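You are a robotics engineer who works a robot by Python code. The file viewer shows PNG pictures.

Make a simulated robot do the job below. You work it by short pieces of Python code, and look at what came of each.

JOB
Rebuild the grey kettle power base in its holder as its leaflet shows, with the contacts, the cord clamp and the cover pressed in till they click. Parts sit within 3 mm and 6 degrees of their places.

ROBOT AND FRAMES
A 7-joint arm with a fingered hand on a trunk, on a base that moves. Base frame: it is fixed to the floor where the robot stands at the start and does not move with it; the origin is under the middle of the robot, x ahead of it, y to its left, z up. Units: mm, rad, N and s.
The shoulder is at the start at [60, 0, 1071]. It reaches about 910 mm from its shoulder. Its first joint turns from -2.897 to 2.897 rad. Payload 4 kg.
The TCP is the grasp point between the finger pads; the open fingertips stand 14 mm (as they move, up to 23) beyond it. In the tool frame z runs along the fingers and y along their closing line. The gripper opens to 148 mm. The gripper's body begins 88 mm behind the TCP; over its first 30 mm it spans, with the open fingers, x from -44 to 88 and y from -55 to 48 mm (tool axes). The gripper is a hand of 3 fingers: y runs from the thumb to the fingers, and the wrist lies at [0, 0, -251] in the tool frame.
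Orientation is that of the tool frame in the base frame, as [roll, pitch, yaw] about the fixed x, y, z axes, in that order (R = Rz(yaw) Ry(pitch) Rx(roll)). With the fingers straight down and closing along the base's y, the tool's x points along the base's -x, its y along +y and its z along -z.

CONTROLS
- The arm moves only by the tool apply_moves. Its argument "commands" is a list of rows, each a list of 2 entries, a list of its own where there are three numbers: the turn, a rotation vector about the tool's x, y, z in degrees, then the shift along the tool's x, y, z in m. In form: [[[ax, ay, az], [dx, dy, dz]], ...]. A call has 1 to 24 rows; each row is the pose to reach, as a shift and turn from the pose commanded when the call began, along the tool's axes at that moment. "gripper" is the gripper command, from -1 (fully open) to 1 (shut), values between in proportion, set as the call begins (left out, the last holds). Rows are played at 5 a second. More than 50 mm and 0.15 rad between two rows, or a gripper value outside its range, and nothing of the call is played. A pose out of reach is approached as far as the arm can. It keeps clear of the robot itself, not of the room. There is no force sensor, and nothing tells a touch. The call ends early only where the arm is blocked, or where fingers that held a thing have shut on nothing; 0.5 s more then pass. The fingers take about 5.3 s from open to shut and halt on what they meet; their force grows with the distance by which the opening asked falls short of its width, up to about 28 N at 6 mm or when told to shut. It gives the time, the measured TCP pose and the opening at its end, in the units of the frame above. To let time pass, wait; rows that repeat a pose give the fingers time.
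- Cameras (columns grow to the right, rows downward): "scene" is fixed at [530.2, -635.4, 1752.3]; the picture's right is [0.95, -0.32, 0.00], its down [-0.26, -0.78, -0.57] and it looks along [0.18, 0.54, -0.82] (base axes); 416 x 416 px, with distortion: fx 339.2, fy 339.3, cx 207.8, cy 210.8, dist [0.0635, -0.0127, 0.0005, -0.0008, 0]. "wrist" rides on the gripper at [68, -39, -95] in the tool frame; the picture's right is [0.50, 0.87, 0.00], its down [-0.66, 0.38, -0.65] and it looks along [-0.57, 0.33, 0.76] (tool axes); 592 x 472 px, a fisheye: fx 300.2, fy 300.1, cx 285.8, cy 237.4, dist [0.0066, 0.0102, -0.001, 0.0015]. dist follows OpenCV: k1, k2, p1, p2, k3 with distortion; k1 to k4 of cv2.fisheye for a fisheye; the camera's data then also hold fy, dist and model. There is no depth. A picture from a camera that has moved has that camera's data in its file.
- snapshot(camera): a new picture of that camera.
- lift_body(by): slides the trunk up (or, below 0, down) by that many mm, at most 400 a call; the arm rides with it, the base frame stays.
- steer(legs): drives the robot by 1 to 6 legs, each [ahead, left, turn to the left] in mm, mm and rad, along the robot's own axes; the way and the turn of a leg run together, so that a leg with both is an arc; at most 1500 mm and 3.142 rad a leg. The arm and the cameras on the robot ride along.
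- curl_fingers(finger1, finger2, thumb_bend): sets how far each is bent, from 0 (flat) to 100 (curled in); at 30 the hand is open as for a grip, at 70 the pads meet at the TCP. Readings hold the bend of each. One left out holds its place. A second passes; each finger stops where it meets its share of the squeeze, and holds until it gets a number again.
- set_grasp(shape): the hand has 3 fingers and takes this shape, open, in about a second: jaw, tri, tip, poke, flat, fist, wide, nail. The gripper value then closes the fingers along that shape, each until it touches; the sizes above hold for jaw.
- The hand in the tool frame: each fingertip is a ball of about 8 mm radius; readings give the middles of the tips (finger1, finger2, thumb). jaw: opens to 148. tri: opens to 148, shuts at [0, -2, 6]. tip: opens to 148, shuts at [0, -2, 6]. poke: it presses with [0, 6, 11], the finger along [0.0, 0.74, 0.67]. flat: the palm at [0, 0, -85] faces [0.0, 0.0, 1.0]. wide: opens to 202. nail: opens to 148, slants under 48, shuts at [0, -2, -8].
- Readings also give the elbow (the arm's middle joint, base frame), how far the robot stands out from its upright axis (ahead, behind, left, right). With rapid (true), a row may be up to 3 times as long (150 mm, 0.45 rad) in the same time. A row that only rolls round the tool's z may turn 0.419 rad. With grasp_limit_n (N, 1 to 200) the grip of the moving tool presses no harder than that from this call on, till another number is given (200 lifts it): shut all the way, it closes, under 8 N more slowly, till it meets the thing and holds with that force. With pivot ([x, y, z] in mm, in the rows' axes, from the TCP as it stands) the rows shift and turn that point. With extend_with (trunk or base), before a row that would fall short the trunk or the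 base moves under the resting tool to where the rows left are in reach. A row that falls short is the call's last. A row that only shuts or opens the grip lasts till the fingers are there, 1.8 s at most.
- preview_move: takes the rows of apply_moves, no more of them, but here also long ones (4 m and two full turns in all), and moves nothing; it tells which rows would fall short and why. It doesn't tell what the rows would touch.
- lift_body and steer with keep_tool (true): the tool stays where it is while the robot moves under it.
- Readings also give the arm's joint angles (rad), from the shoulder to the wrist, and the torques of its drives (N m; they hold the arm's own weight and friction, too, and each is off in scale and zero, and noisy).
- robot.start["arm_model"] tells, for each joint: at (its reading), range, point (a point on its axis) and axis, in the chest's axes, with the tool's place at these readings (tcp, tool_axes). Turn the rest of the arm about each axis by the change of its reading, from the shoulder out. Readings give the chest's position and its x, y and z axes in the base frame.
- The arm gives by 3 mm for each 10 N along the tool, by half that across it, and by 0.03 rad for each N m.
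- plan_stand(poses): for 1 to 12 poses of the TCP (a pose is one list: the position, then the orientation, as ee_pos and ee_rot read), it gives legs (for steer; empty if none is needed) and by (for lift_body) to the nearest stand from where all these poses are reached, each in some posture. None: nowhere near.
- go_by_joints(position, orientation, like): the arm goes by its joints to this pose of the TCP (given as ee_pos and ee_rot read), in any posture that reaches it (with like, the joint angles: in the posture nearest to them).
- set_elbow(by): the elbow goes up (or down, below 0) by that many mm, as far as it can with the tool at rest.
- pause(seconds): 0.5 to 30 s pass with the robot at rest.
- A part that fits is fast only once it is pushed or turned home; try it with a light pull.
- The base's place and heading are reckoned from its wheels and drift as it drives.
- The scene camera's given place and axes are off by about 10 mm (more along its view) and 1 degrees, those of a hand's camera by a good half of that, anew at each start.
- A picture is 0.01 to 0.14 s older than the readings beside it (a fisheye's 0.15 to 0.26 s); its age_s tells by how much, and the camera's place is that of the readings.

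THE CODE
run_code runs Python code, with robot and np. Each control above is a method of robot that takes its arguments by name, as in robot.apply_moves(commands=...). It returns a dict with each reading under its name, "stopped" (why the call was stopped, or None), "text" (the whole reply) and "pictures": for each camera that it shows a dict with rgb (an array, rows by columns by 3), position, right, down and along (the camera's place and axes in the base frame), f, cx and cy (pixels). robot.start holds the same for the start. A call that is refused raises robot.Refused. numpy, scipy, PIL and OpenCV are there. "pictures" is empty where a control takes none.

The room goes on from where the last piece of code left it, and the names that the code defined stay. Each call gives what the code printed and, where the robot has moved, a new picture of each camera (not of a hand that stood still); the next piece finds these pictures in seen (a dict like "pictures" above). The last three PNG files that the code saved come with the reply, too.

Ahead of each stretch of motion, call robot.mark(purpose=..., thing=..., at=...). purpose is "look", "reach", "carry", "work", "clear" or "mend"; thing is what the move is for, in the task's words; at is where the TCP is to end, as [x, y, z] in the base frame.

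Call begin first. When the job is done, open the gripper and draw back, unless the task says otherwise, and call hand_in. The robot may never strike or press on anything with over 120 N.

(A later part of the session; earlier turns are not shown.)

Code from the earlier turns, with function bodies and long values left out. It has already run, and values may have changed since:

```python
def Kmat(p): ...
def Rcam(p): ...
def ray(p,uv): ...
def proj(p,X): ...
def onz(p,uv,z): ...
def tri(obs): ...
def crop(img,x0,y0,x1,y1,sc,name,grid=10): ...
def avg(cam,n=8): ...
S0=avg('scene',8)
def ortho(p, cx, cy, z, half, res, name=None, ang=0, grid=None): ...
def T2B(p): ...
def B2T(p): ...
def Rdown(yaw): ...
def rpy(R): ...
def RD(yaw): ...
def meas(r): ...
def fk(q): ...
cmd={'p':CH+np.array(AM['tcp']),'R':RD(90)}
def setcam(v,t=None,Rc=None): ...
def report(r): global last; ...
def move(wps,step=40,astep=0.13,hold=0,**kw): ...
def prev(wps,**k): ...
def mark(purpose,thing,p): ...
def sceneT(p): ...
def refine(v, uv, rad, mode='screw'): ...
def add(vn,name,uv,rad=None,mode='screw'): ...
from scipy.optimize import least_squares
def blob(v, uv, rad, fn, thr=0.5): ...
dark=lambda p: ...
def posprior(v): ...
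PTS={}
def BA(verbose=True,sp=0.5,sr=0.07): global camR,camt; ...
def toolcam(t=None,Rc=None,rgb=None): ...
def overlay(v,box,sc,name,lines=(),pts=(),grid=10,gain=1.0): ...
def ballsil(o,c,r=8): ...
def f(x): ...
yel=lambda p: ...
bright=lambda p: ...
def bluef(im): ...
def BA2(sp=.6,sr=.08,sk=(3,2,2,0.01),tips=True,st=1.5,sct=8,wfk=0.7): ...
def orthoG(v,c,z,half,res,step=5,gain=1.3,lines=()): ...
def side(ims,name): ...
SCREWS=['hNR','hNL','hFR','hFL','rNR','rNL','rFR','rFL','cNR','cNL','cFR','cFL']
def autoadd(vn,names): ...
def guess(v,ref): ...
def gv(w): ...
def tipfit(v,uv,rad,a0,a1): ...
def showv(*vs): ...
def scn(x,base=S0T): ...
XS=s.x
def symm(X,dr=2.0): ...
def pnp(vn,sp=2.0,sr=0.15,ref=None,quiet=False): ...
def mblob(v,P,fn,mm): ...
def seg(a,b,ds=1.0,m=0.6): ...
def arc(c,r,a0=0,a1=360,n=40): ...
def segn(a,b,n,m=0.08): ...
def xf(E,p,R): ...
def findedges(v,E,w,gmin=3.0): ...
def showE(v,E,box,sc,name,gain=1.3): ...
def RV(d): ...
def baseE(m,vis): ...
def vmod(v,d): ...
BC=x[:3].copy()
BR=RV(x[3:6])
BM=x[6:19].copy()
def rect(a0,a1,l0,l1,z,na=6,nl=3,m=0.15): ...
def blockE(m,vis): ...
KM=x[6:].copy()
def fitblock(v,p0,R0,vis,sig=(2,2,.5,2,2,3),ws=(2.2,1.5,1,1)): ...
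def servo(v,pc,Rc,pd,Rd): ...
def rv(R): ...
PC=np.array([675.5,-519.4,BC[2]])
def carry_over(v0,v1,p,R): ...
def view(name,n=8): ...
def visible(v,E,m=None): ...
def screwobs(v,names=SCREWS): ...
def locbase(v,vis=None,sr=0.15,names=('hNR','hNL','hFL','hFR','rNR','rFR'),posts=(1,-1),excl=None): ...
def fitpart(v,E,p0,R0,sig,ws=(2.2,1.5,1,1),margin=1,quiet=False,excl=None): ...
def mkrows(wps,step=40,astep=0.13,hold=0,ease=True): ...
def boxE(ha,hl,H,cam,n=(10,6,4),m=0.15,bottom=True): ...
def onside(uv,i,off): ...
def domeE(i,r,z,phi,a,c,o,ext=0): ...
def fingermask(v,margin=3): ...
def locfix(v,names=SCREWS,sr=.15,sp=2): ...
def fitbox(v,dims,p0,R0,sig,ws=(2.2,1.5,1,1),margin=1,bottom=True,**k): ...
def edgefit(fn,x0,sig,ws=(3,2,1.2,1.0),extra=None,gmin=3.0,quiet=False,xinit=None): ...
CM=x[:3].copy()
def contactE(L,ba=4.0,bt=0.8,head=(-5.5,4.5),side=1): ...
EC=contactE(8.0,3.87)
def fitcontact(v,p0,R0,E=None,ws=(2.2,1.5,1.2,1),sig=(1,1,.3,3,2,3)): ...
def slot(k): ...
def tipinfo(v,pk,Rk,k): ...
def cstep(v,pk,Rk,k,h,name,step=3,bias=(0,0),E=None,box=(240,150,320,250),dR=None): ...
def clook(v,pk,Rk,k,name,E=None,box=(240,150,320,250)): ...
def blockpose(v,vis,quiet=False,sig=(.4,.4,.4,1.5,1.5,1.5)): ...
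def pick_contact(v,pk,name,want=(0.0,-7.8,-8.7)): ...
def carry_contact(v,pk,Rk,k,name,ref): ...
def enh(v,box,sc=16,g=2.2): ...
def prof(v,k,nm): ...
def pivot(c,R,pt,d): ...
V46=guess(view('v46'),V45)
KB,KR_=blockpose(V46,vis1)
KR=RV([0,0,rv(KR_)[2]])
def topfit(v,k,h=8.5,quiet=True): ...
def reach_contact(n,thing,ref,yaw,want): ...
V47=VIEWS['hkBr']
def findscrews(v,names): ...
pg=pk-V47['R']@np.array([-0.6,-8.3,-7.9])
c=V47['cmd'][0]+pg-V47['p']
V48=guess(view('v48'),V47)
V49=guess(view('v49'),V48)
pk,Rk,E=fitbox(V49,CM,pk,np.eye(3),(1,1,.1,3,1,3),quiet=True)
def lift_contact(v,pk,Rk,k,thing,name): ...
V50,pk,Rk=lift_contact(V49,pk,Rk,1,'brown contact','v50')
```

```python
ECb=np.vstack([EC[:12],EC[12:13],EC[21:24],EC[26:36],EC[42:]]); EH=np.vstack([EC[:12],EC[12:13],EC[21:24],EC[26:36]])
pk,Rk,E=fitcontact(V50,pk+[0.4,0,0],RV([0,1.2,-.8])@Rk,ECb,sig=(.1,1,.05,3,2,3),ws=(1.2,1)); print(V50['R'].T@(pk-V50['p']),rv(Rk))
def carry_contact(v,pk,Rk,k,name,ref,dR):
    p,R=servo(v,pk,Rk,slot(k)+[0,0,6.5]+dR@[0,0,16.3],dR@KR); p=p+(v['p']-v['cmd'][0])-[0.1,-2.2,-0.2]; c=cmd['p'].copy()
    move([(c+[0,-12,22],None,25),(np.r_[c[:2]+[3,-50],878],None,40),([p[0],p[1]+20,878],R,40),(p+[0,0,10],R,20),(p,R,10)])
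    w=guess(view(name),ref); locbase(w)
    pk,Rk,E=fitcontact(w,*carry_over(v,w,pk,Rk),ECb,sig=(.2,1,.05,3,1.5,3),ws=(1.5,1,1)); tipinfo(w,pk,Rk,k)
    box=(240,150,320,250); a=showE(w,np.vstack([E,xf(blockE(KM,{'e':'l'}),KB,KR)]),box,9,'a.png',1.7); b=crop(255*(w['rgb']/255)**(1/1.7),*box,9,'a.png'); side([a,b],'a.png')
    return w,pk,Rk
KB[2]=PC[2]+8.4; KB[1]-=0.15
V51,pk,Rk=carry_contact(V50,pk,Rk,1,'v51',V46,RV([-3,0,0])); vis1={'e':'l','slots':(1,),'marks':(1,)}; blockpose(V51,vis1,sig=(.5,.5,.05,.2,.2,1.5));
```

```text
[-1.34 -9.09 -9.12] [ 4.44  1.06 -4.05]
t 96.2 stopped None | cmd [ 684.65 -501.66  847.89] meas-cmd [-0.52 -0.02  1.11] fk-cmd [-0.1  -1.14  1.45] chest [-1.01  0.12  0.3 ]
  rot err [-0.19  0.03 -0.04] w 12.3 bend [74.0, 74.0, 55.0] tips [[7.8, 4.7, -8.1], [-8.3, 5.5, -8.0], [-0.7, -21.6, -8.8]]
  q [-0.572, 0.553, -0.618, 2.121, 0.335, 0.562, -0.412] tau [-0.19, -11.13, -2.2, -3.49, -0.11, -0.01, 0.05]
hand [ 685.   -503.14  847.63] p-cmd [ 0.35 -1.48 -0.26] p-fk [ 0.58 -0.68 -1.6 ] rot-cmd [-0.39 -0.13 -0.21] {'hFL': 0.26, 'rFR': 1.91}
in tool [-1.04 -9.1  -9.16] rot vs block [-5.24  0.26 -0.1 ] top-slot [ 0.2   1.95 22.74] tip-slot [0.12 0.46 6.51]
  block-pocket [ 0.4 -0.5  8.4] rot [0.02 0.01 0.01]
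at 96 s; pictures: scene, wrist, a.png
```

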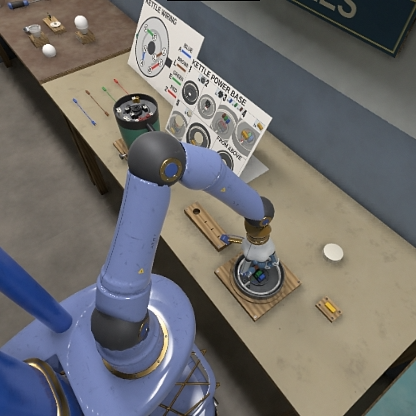

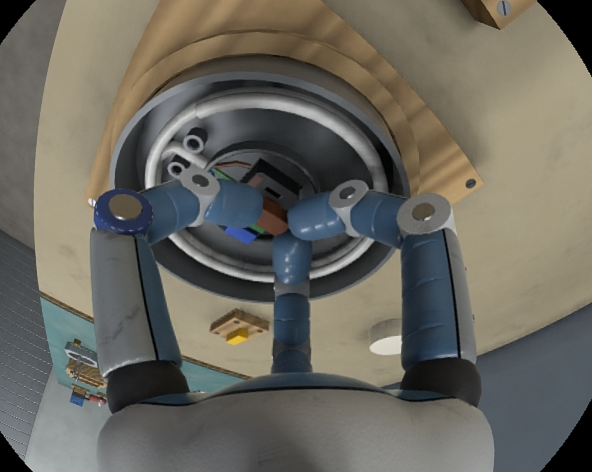

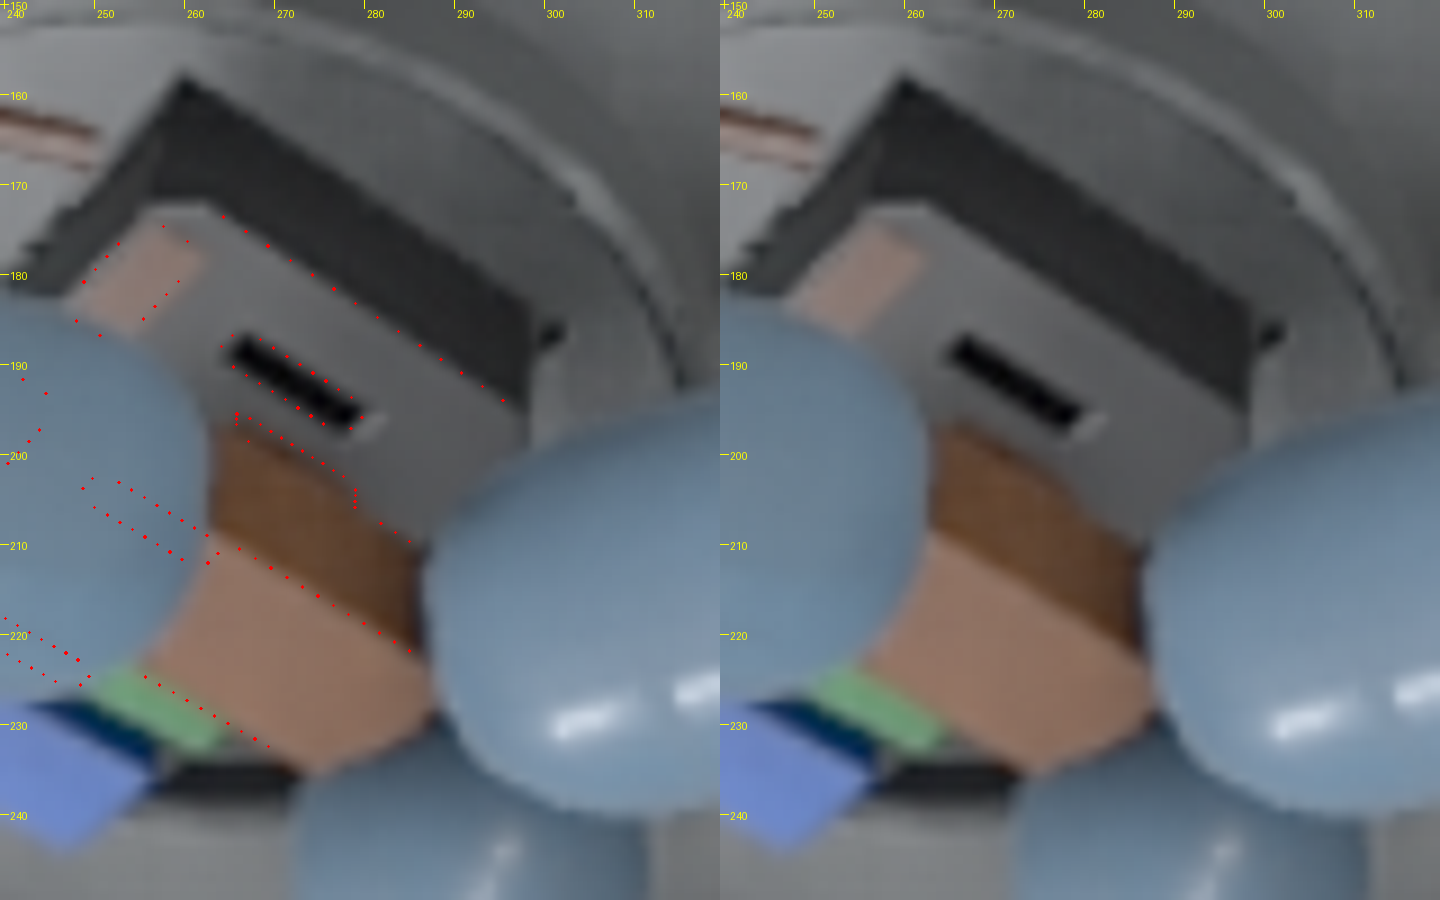

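```python
KB=PC+[0.38,-0.5,8.4]
fitcontact.__defaults__=(None,(1.6,1.2,1),(.1,1,.05,3,.3,3))
move([(cmd['p']+[0,-0.25,-5.2],None,2.7)])
V52,pk,Rk=clook(V51,pk,Rk,1,'v52',EH); prof(V52,1,'52').save('t.png')
```

```text
t 97.1 stopped None | cmd [ 684.65 -501.91  842.69] meas-cmd [-0.67  0.07  1.31] fk-cmd [ 0.18 -1.04  0.78] chest [-0.89  0.19  0.3 ]
  rot err [-0.21  0.15 -0.05] w 12.3 bend [74.0, 74.0, 55.0] tips [[7.8, 4.7, -8.1], [-8.3, 5.5, -8.0], [-0.7, -21.6, -8.8]]
  q [-0.562, 0.567, -0.606, 2.121, 0.344, 0.548, -0.417] tau [0.1, -11.58, -2.07, -3.59, -0.09, -0.02, 0.01]
hand [ 684.46 -503.01  842.52] p-cmd [-0.19 -1.1  -0.17] p-fk [-0.12 -0.39 -1.11] rot-cmd [-0.34 -0.14 -0.21] {'rFR': 0.09}
in tool [-1.03 -9.1  -9.16] rot vs block [-5.    0.28 -0.68] top-slot [-0.46  2.1  17.62] tip-slot [-0.54  0.68  1.39]
at 97 s; pictures: scene, wrist, a.png, t.png
```

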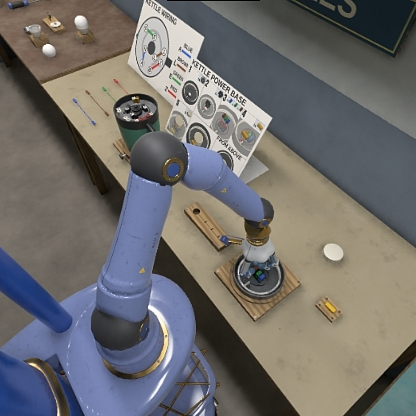

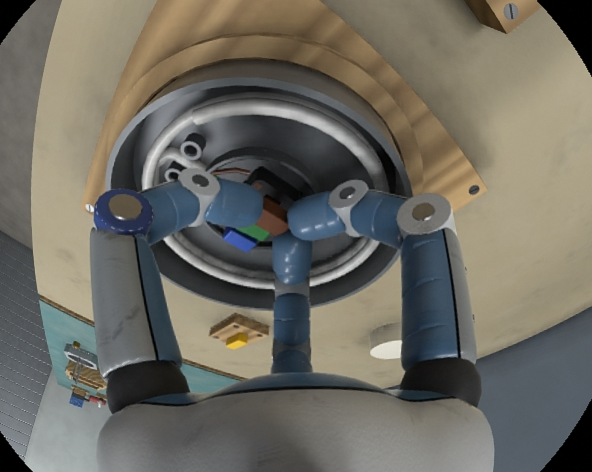

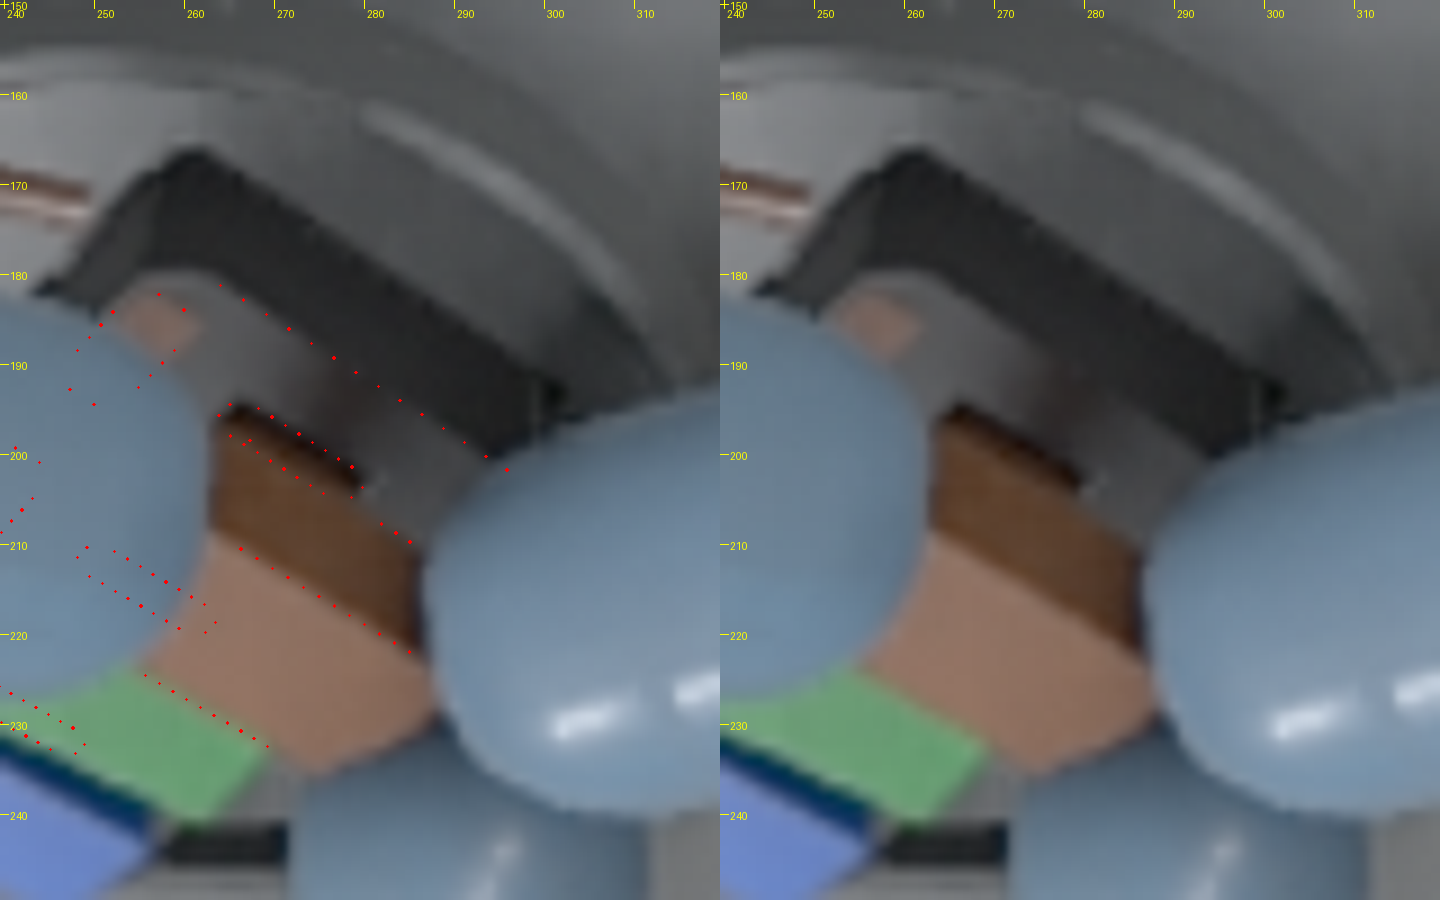

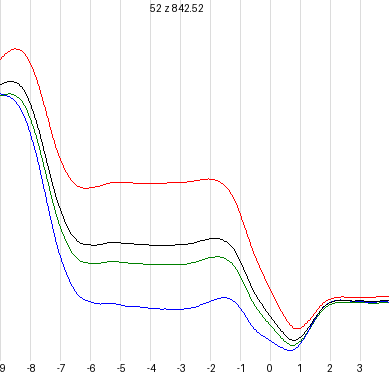

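```python
c=cmd['p']+[0.35,-0.4,0]
move([(c+[0,0,-0.6],None,2),(c+[0,-0.15,-3.8],None,1.2)])
V53,pk,Rk=clook(V52,pk,Rk,1,'v53',EH); prof(V53,1,'53').save('t.png')
```

```text
t 98.4 stopped None | cmd [ 685.   -502.46  838.89] meas-cmd [-0.39  0.31  1.71] fk-cmd [-0.17 -1.65  1.5 ] chest [-0.89  0.19  0.3 ]
  rot err [-0.19  0.03 -0.04] w 12.3 bend [74.0, 74.0, 55.0] tips [[7.8, 4.7, -8.1], [-8.3, 5.5, -8.0], [-0.7, -21.6, -8.8]]
  q [-0.553, 0.574, -0.599, 2.121, 0.349, 0.541, -0.424] tau [0.43, -10.94, -1.81, -3.55, 0.01, -0.1, 0.01]
hand [ 684.95 -504.11  839.03] p-cmd [-0.05 -1.65  0.14] p-fk [ 0.18 -0.59 -1.42] rot-cmd [-0.37 -0.15 -0.33] {'rFR': 0.63}
in tool [-0.99 -9.09 -9.17] rot vs block [-4.63  0.25 -0.33] top-slot [ 0.03  1.07 14.13] tip-slot [-0.05 -0.25 -2.12]
at 98 s; pictures: scene, wrist, a.png, t.png
```

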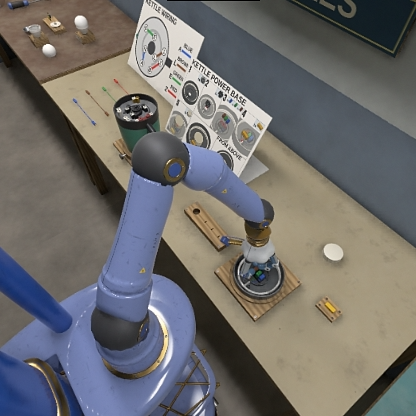

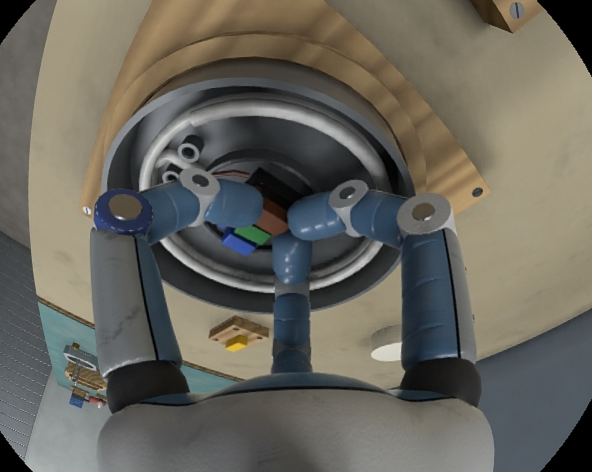

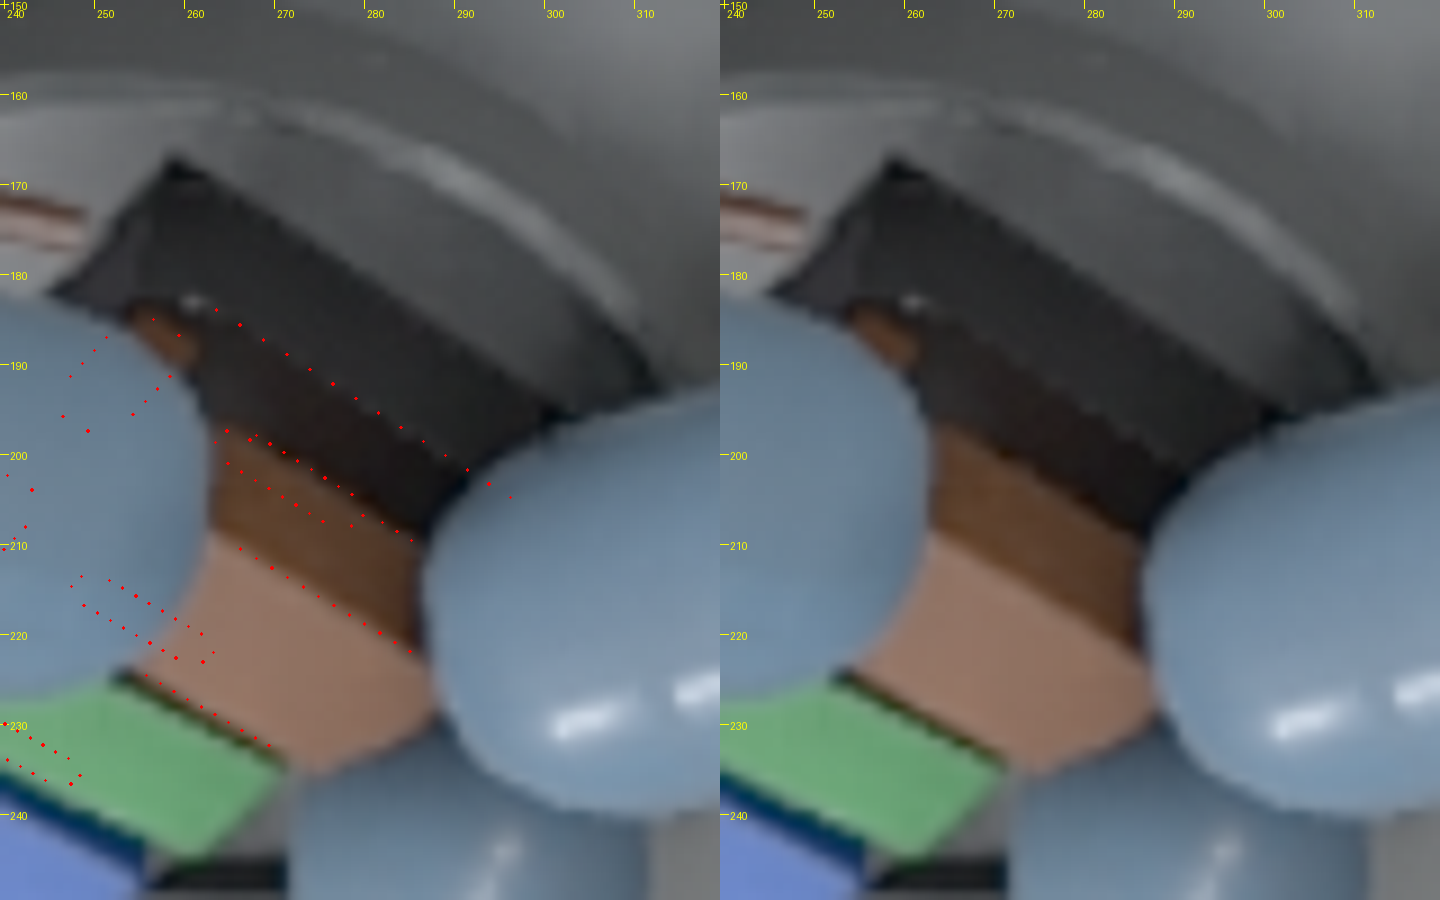

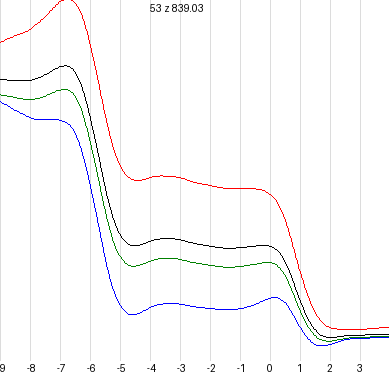

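```python
move([(cmd['p']+[0,0,-2.6],None,1.3)])
mark('clear','brown contact',cmd['p']+[0,0,20])
move([(cmd['p'],None)],gripper=gv(40))
V54=guess(view('v54'),V53); locbase(V54)
blockpose(V54,{'e':'l','slots':(),'marks':(0,1,-1)},sig=(.5,.5,.05,.2,.2,1.5))
Es=[topfit(V54,k,h)[2] for k,h in ((-1,8.6),(0,10),(1,10))]
showE(V54,np.vstack(Es),(200,150,330,280),9,'a.png',1.6);
```

```text
t 99.3 stopped None | cmd [ 685.   -502.46  836.29] meas-cmd [-1.31  0.4   0.61] fk-cmd [-0.17 -0.65  1.77] chest [-0.89  0.19  0.3 ]
  rot err [-0.19  0.03 -0.15] w 12.3 bend [74.0, 74.0, 55.0] tips [[7.8, 4.7, -8.1], [-8.3, 5.5, -8.0], [-0.7, -21.6, -8.8]]
  q [-0.55, 0.579, -0.593, 2.121, 0.353, 0.536, -0.426] tau [0.44, -10.92, -1.56, -3.74, 0.03, -0.06, -0.04]
t 100.8 stopped None | cmd [ 685.   -502.46  836.29] meas-cmd [-2.85 -2.36  3.01] fk-cmd [ 0.34 -2.43  2.42] chest [-1.17 -0.35  0.4 ]
  rot err [ 0.06 -0.05 -0.19] w 38.2 bend [66.0, 64.0, 52.0] tips [[21.1, 11.8, -9.9], [-24.7, 13.6, -7.9], [0.0, -27.5, -7.7]]
  q [-0.543, 0.576, -0.592, 2.122, 0.356, 0.534, -0.431] tau [-1.43, -11.7, 0.63, -4.06, 0.53, -0.11, -0.06]
code11:10: RuntimeWarning: divide by zero encountered in divide
  w=np.clip(((f-bg)/(fg-bg)-.3)/.4,0,1)*(rr<rad*1.3+.7)
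code11:10: RuntimeWarning: invalid value encountered in divide
  w=np.clip(((f-bg)/(fg-bg)-.3)/.4,0,1)*(rr<rad*1.3+.7)
hand [ 681.46 -508.76  839.02] p-cmd [-3.55 -6.3   2.73] p-fk [-2.93 -3.89  0.13] rot-cmd [-0.25 -0.38 -0.48] {}
  block-pocket [ 0.59 -0.89  8.4 ] rot [ 0.06  0.08 -0.59]
  contact -1 [-0.03 -0.    7.12] [ 0.04  0.03 -1.16]
  contact 0 [-0.15 -0.07  8.64] [-0.13  0.05  1.13]
  contact 1 [-0.07 -0.04  9.76] [-0.13  0.02 -1.39]
at 101 s; pictures: scene, wrist, a.png
```

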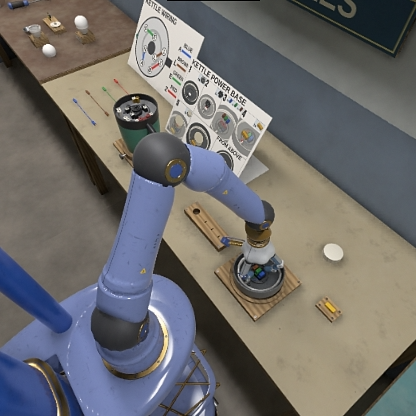

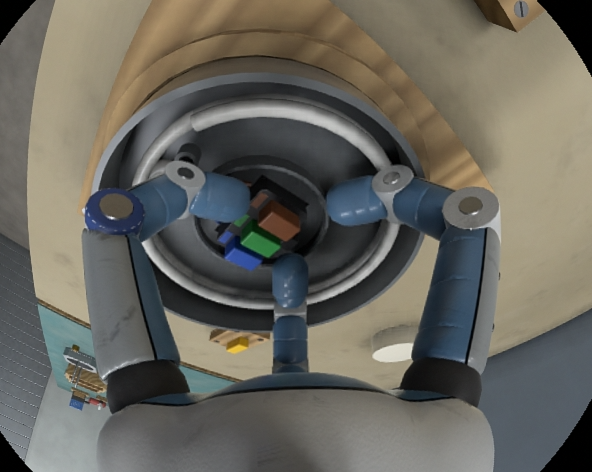

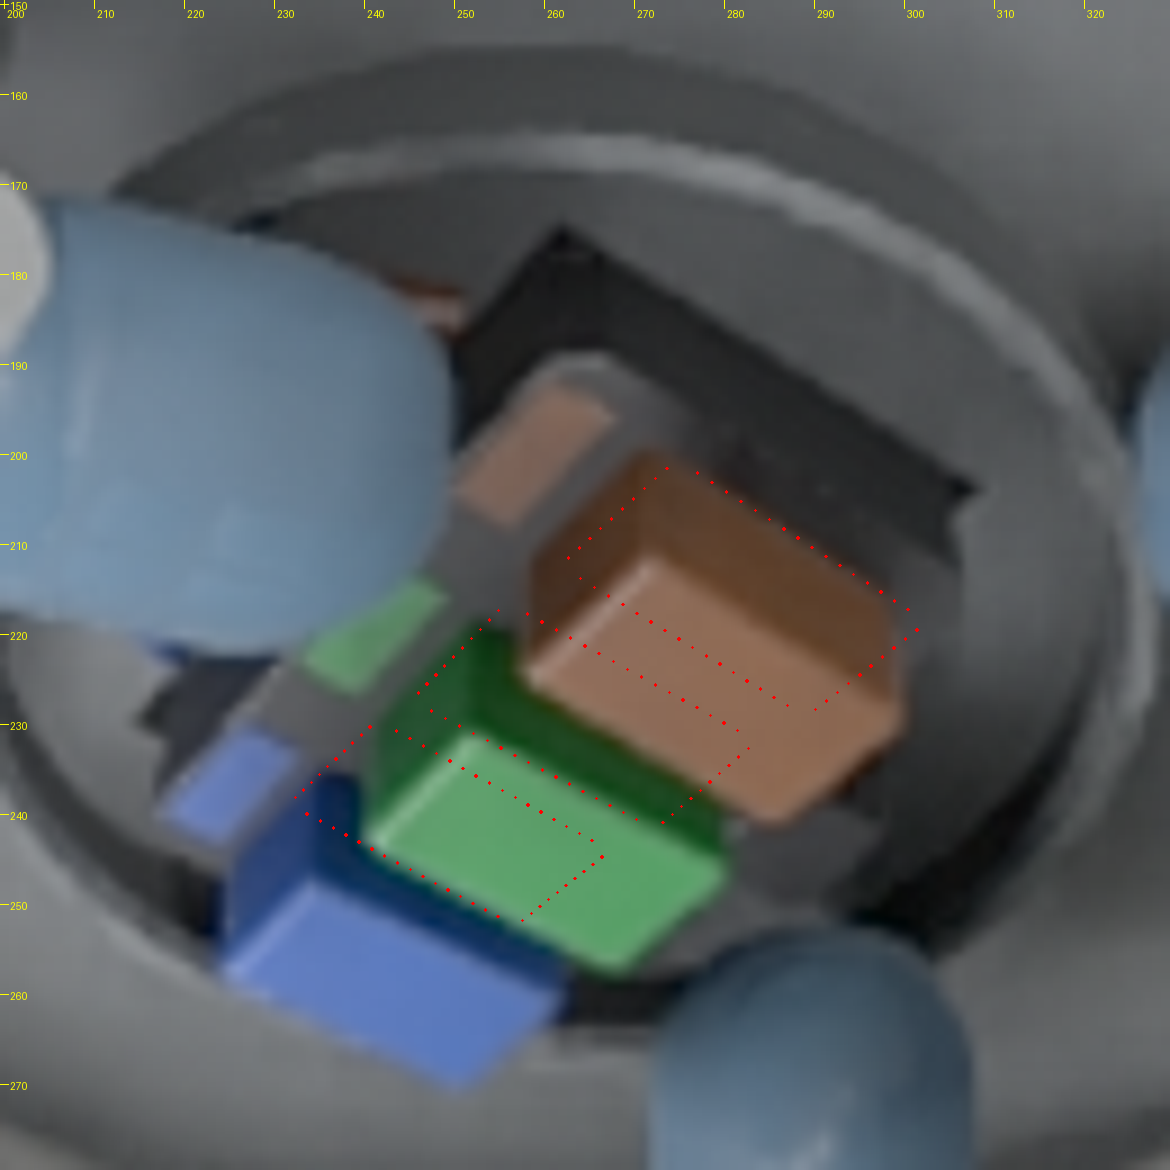

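```python
guess(V54,V53)
for v in (V53,V54):
    for n in ('rFR','cNL','cFL'): 
        uv=proj(v,PTS[n]); print(n,uv,refine(v,refine(v,uv,7 if n=='rFR' else 3),6 if n=='rFR' else 2.3))
ring=[np.vstack([xf(arc([0,0,BM[10]],r_,0,360,90),BC,BR)[:,:3]]) for r_ in BM[8:10]]
overlay(V54,(60,0,560,370),3,'a.png',ring,[PTS[n] for n in SCREWS+['pL','pR']],20,1.4)
overlay(V53,(60,0,560,370),3,'b.png',ring,[PTS[n] for n in SCREWS+['pL','pR']],20,1.4)
S54=scn(XS,sceneT(avg('scene',6)))
side([crop(s_['rgb'],215,235,305,320,8,'c.png') for s_ in (S0,S54)],'c.png')
```

```text
rFR [516.6    9.51] [516.65  10.14]
cNL [235.93 328.97] [235.61 328.67]
cFL [259.74 337.68] [259.25 337.3 ]
rFR [520.29   8.18] [520.87   8.78]
cNL [236.99 330.7 ] [235.47 328.22]
cFL [260.93 339.29] [260.1  339.23]
at 101 s; pictures: a.png, b.png, c.png
```

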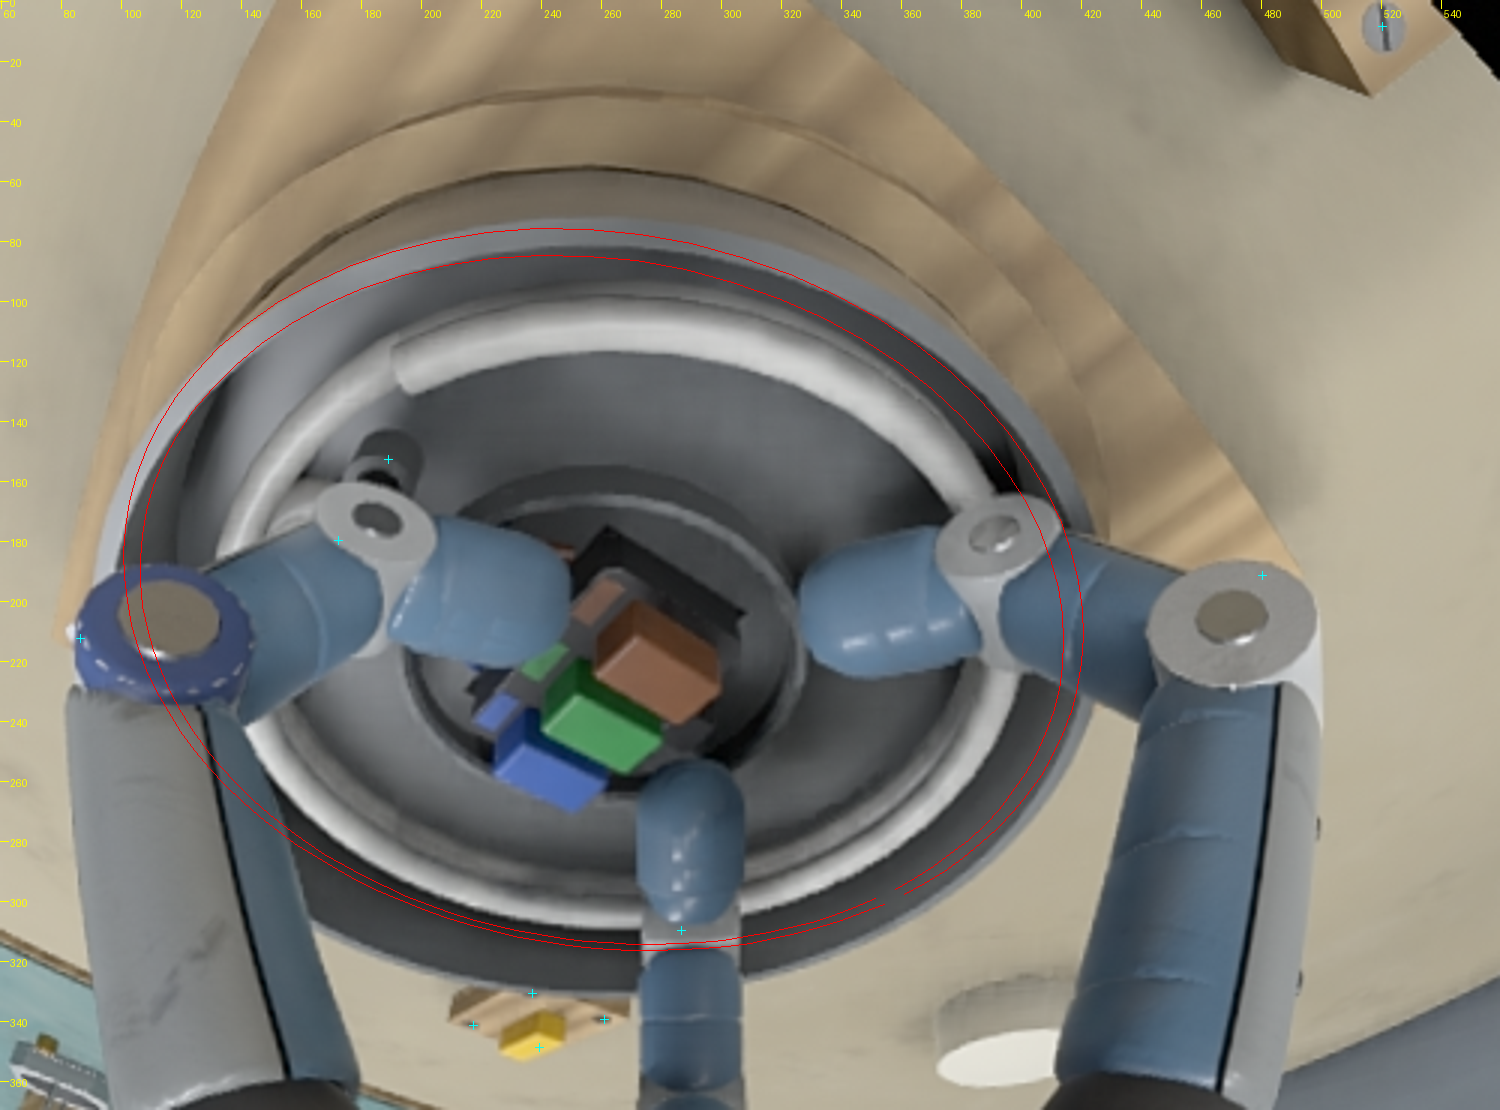

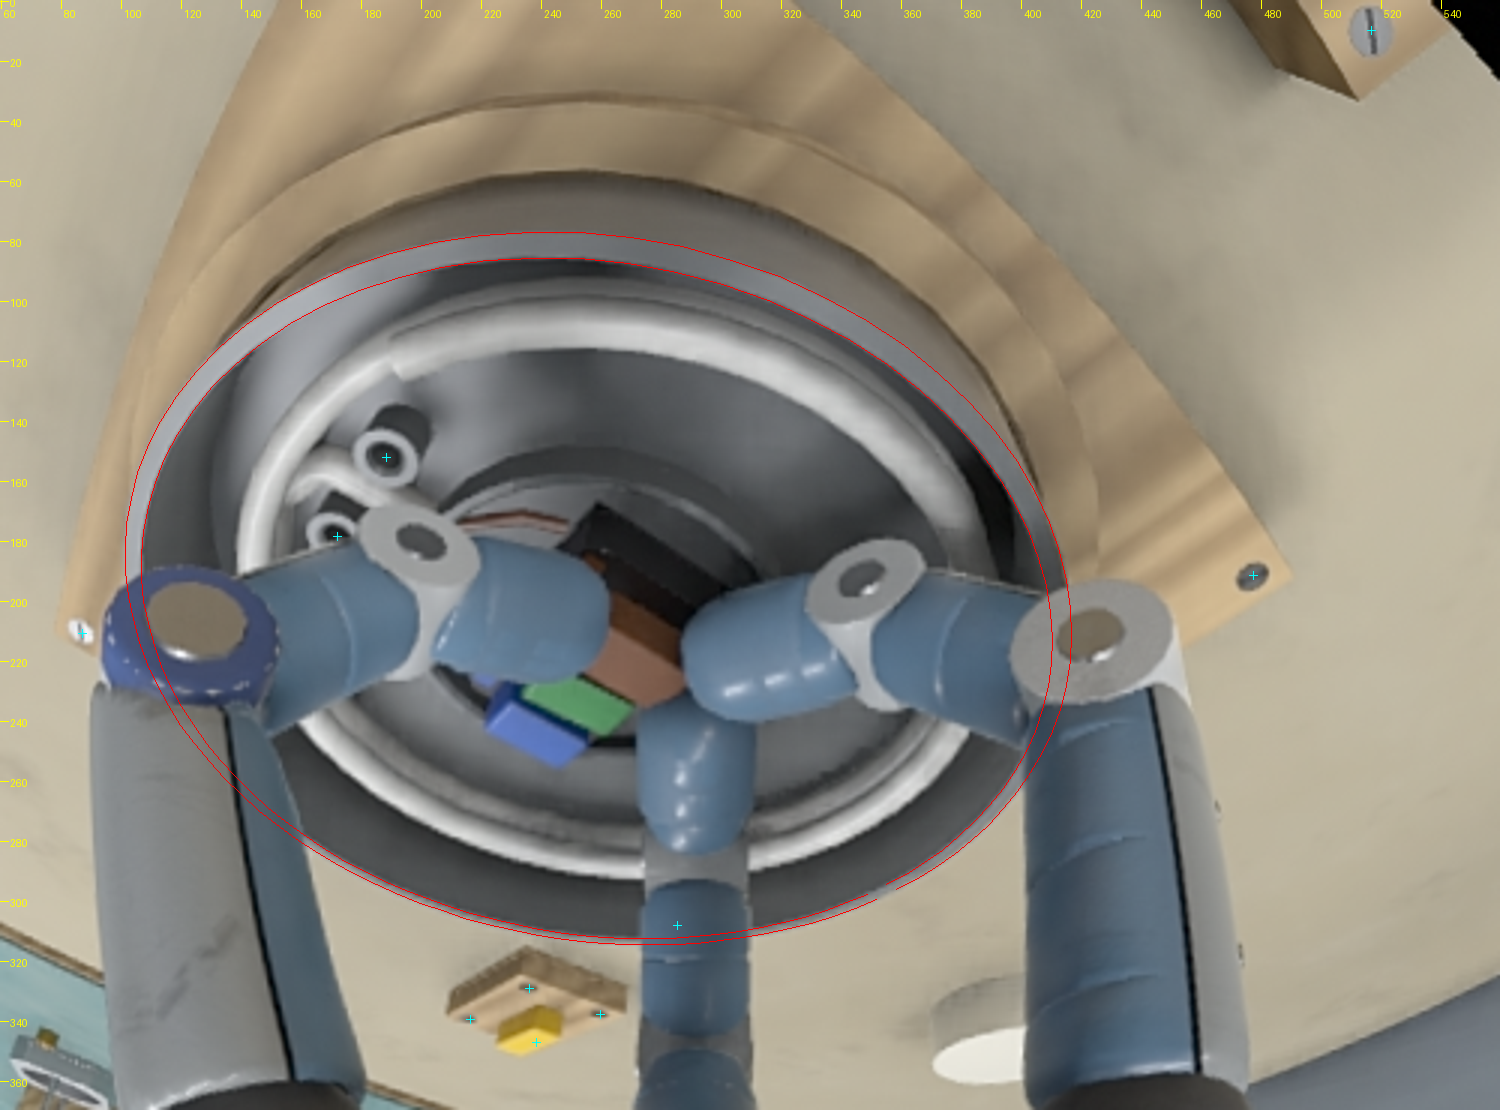

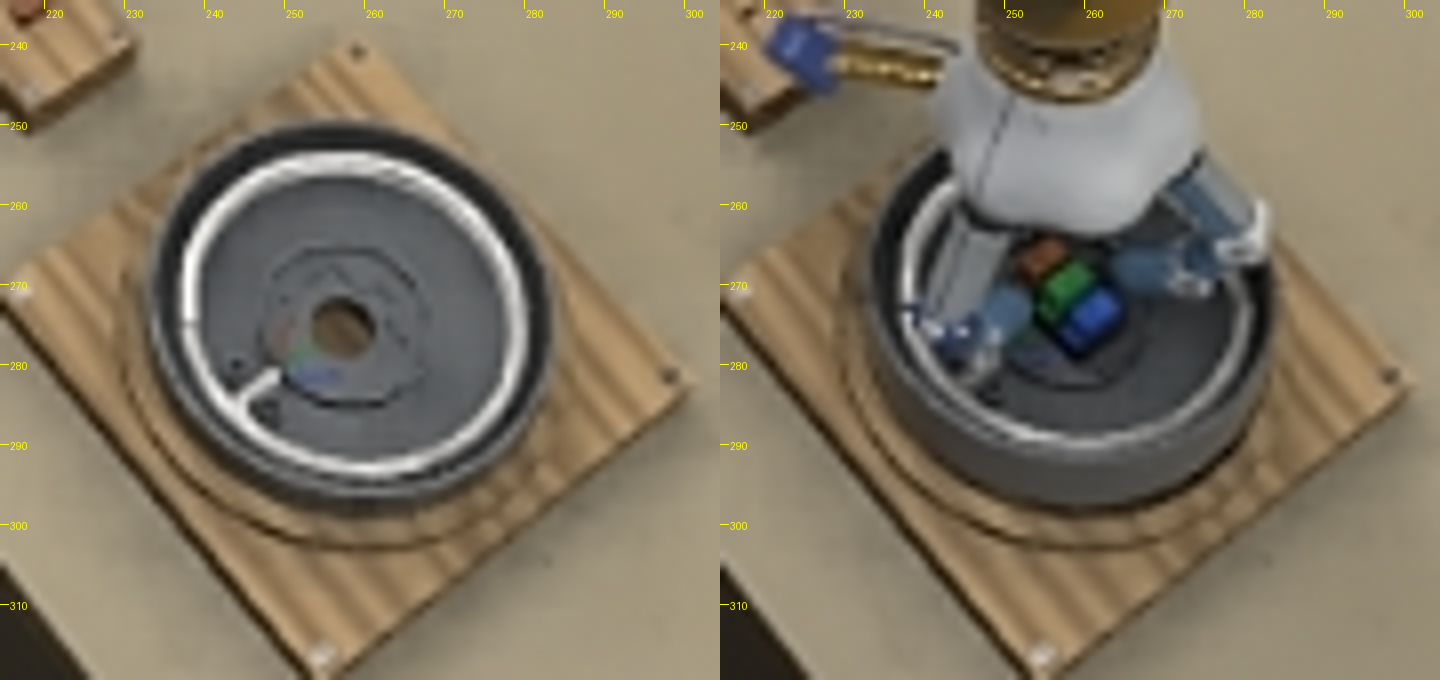

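```python
pts=np.array([(250,72),(160,112),(100,172),(330,84),(400,146),(421,230),(370,303),(320,325),(240,329),(175,312)])
def f(x):
    C=xf(arc([0,0,BM[10]],BM[9],0,360,1440),BC+x[:3],RV([x[3],x[4],0]))[:,:3]; uv=proj(V54,C); r=[]
    for q in pts:
        i=np.argmin(np.linalg.norm(uv-q,axis=1)); t=uv[(i+1)%1440]-uv[i]; t/=np.linalg.norm(t); r.append(t[0]*(q-uv[i])[1]-t[1]*(q-uv[i])[0])
    return np.array(r)
s=least_squares(f,[1,3,8,-6,2]); print(s.x,s.fun)
bc,br,E0=fitpart(V54,baseE(BM,{'rim':[(0,356)]}),BC+s.x[:3],RV([s.x[3],s.x[4],0]),(2,2,2,2,2,.01),ws=(2,1.5,1,1),margin=5); print('base',bc-BC,rv(br))
showE(V54,E0,(60,40,460,350),3,'a.png');
```

```text
[ 2.95 -1.34  4.28 -8.22  0.95] [ 3.19 -7.56  4.48  3.74 -4.02  0.26  1.99  0.62 -2.34 -0.42]
edges 45 / 104 med res px 0.17 
  x [-0.69 -0.19  1.71  0.82  2.19 -0.  ] 
  sd [0.07 0.15 0.17 0.13 0.16 0.01]
base [ 2.26 -1.53  5.99] [-7.4   3.14  0.16]
at 101 s; pictures: a.png
```

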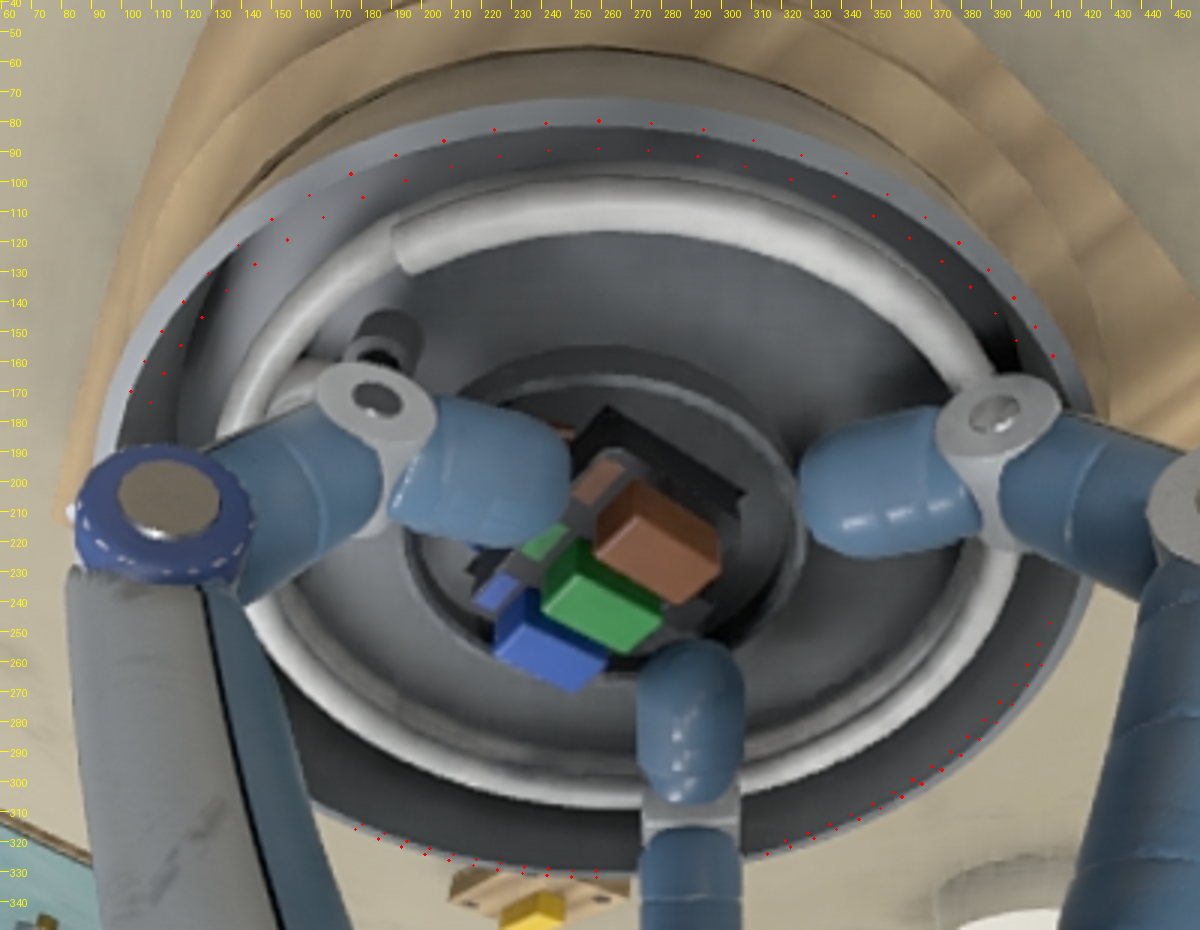

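```python
c=cmd['p'].copy(); d=np.array([-0.25,-0.68,0.69])
mark('mend','kettle power base',c+d*12+[0,0,10])
move([(c+d*9,None,1.0),(c+d*12+[0,0,10],None,5)])
V55=guess(view('v55'),V53)
overlay(V55,(60,0,560,370),3,'a.png',ring,[PTS[n] for n in SCREWS+['pL','pR']],20,1.4)
S55=scn(XS,sceneT(avg('scene',6)))
side([crop(s_['rgb'],215,235,305,320,8,'c.png') for s_ in (S0,S55)],'c.png')
```

```text
t 104.2 stopped None | cmd [ 682.   -510.62  854.57] meas-cmd [-1.44  0.96  1.83] fk-cmd [ 0.18 -0.83  1.61] chest [-0.89  0.19  0.3 ]
  rot err [-0.2   0.09 -0.1 ] w 40.2 bend [63.0, 63.0, 52.0] tips [[23.8, 13.4, -8.5], [-24.7, 13.6, -7.9], [0.0, -27.5, -7.7]]
  q [-0.559, 0.531, -0.627, 2.128, 0.316, 0.572, -0.421] tau [-0.3, -10.45, -2.04, -4.02, -0.06, 0.02, -0.01]
at 104 s; pictures: scene, wrist, a.png, c.png
```

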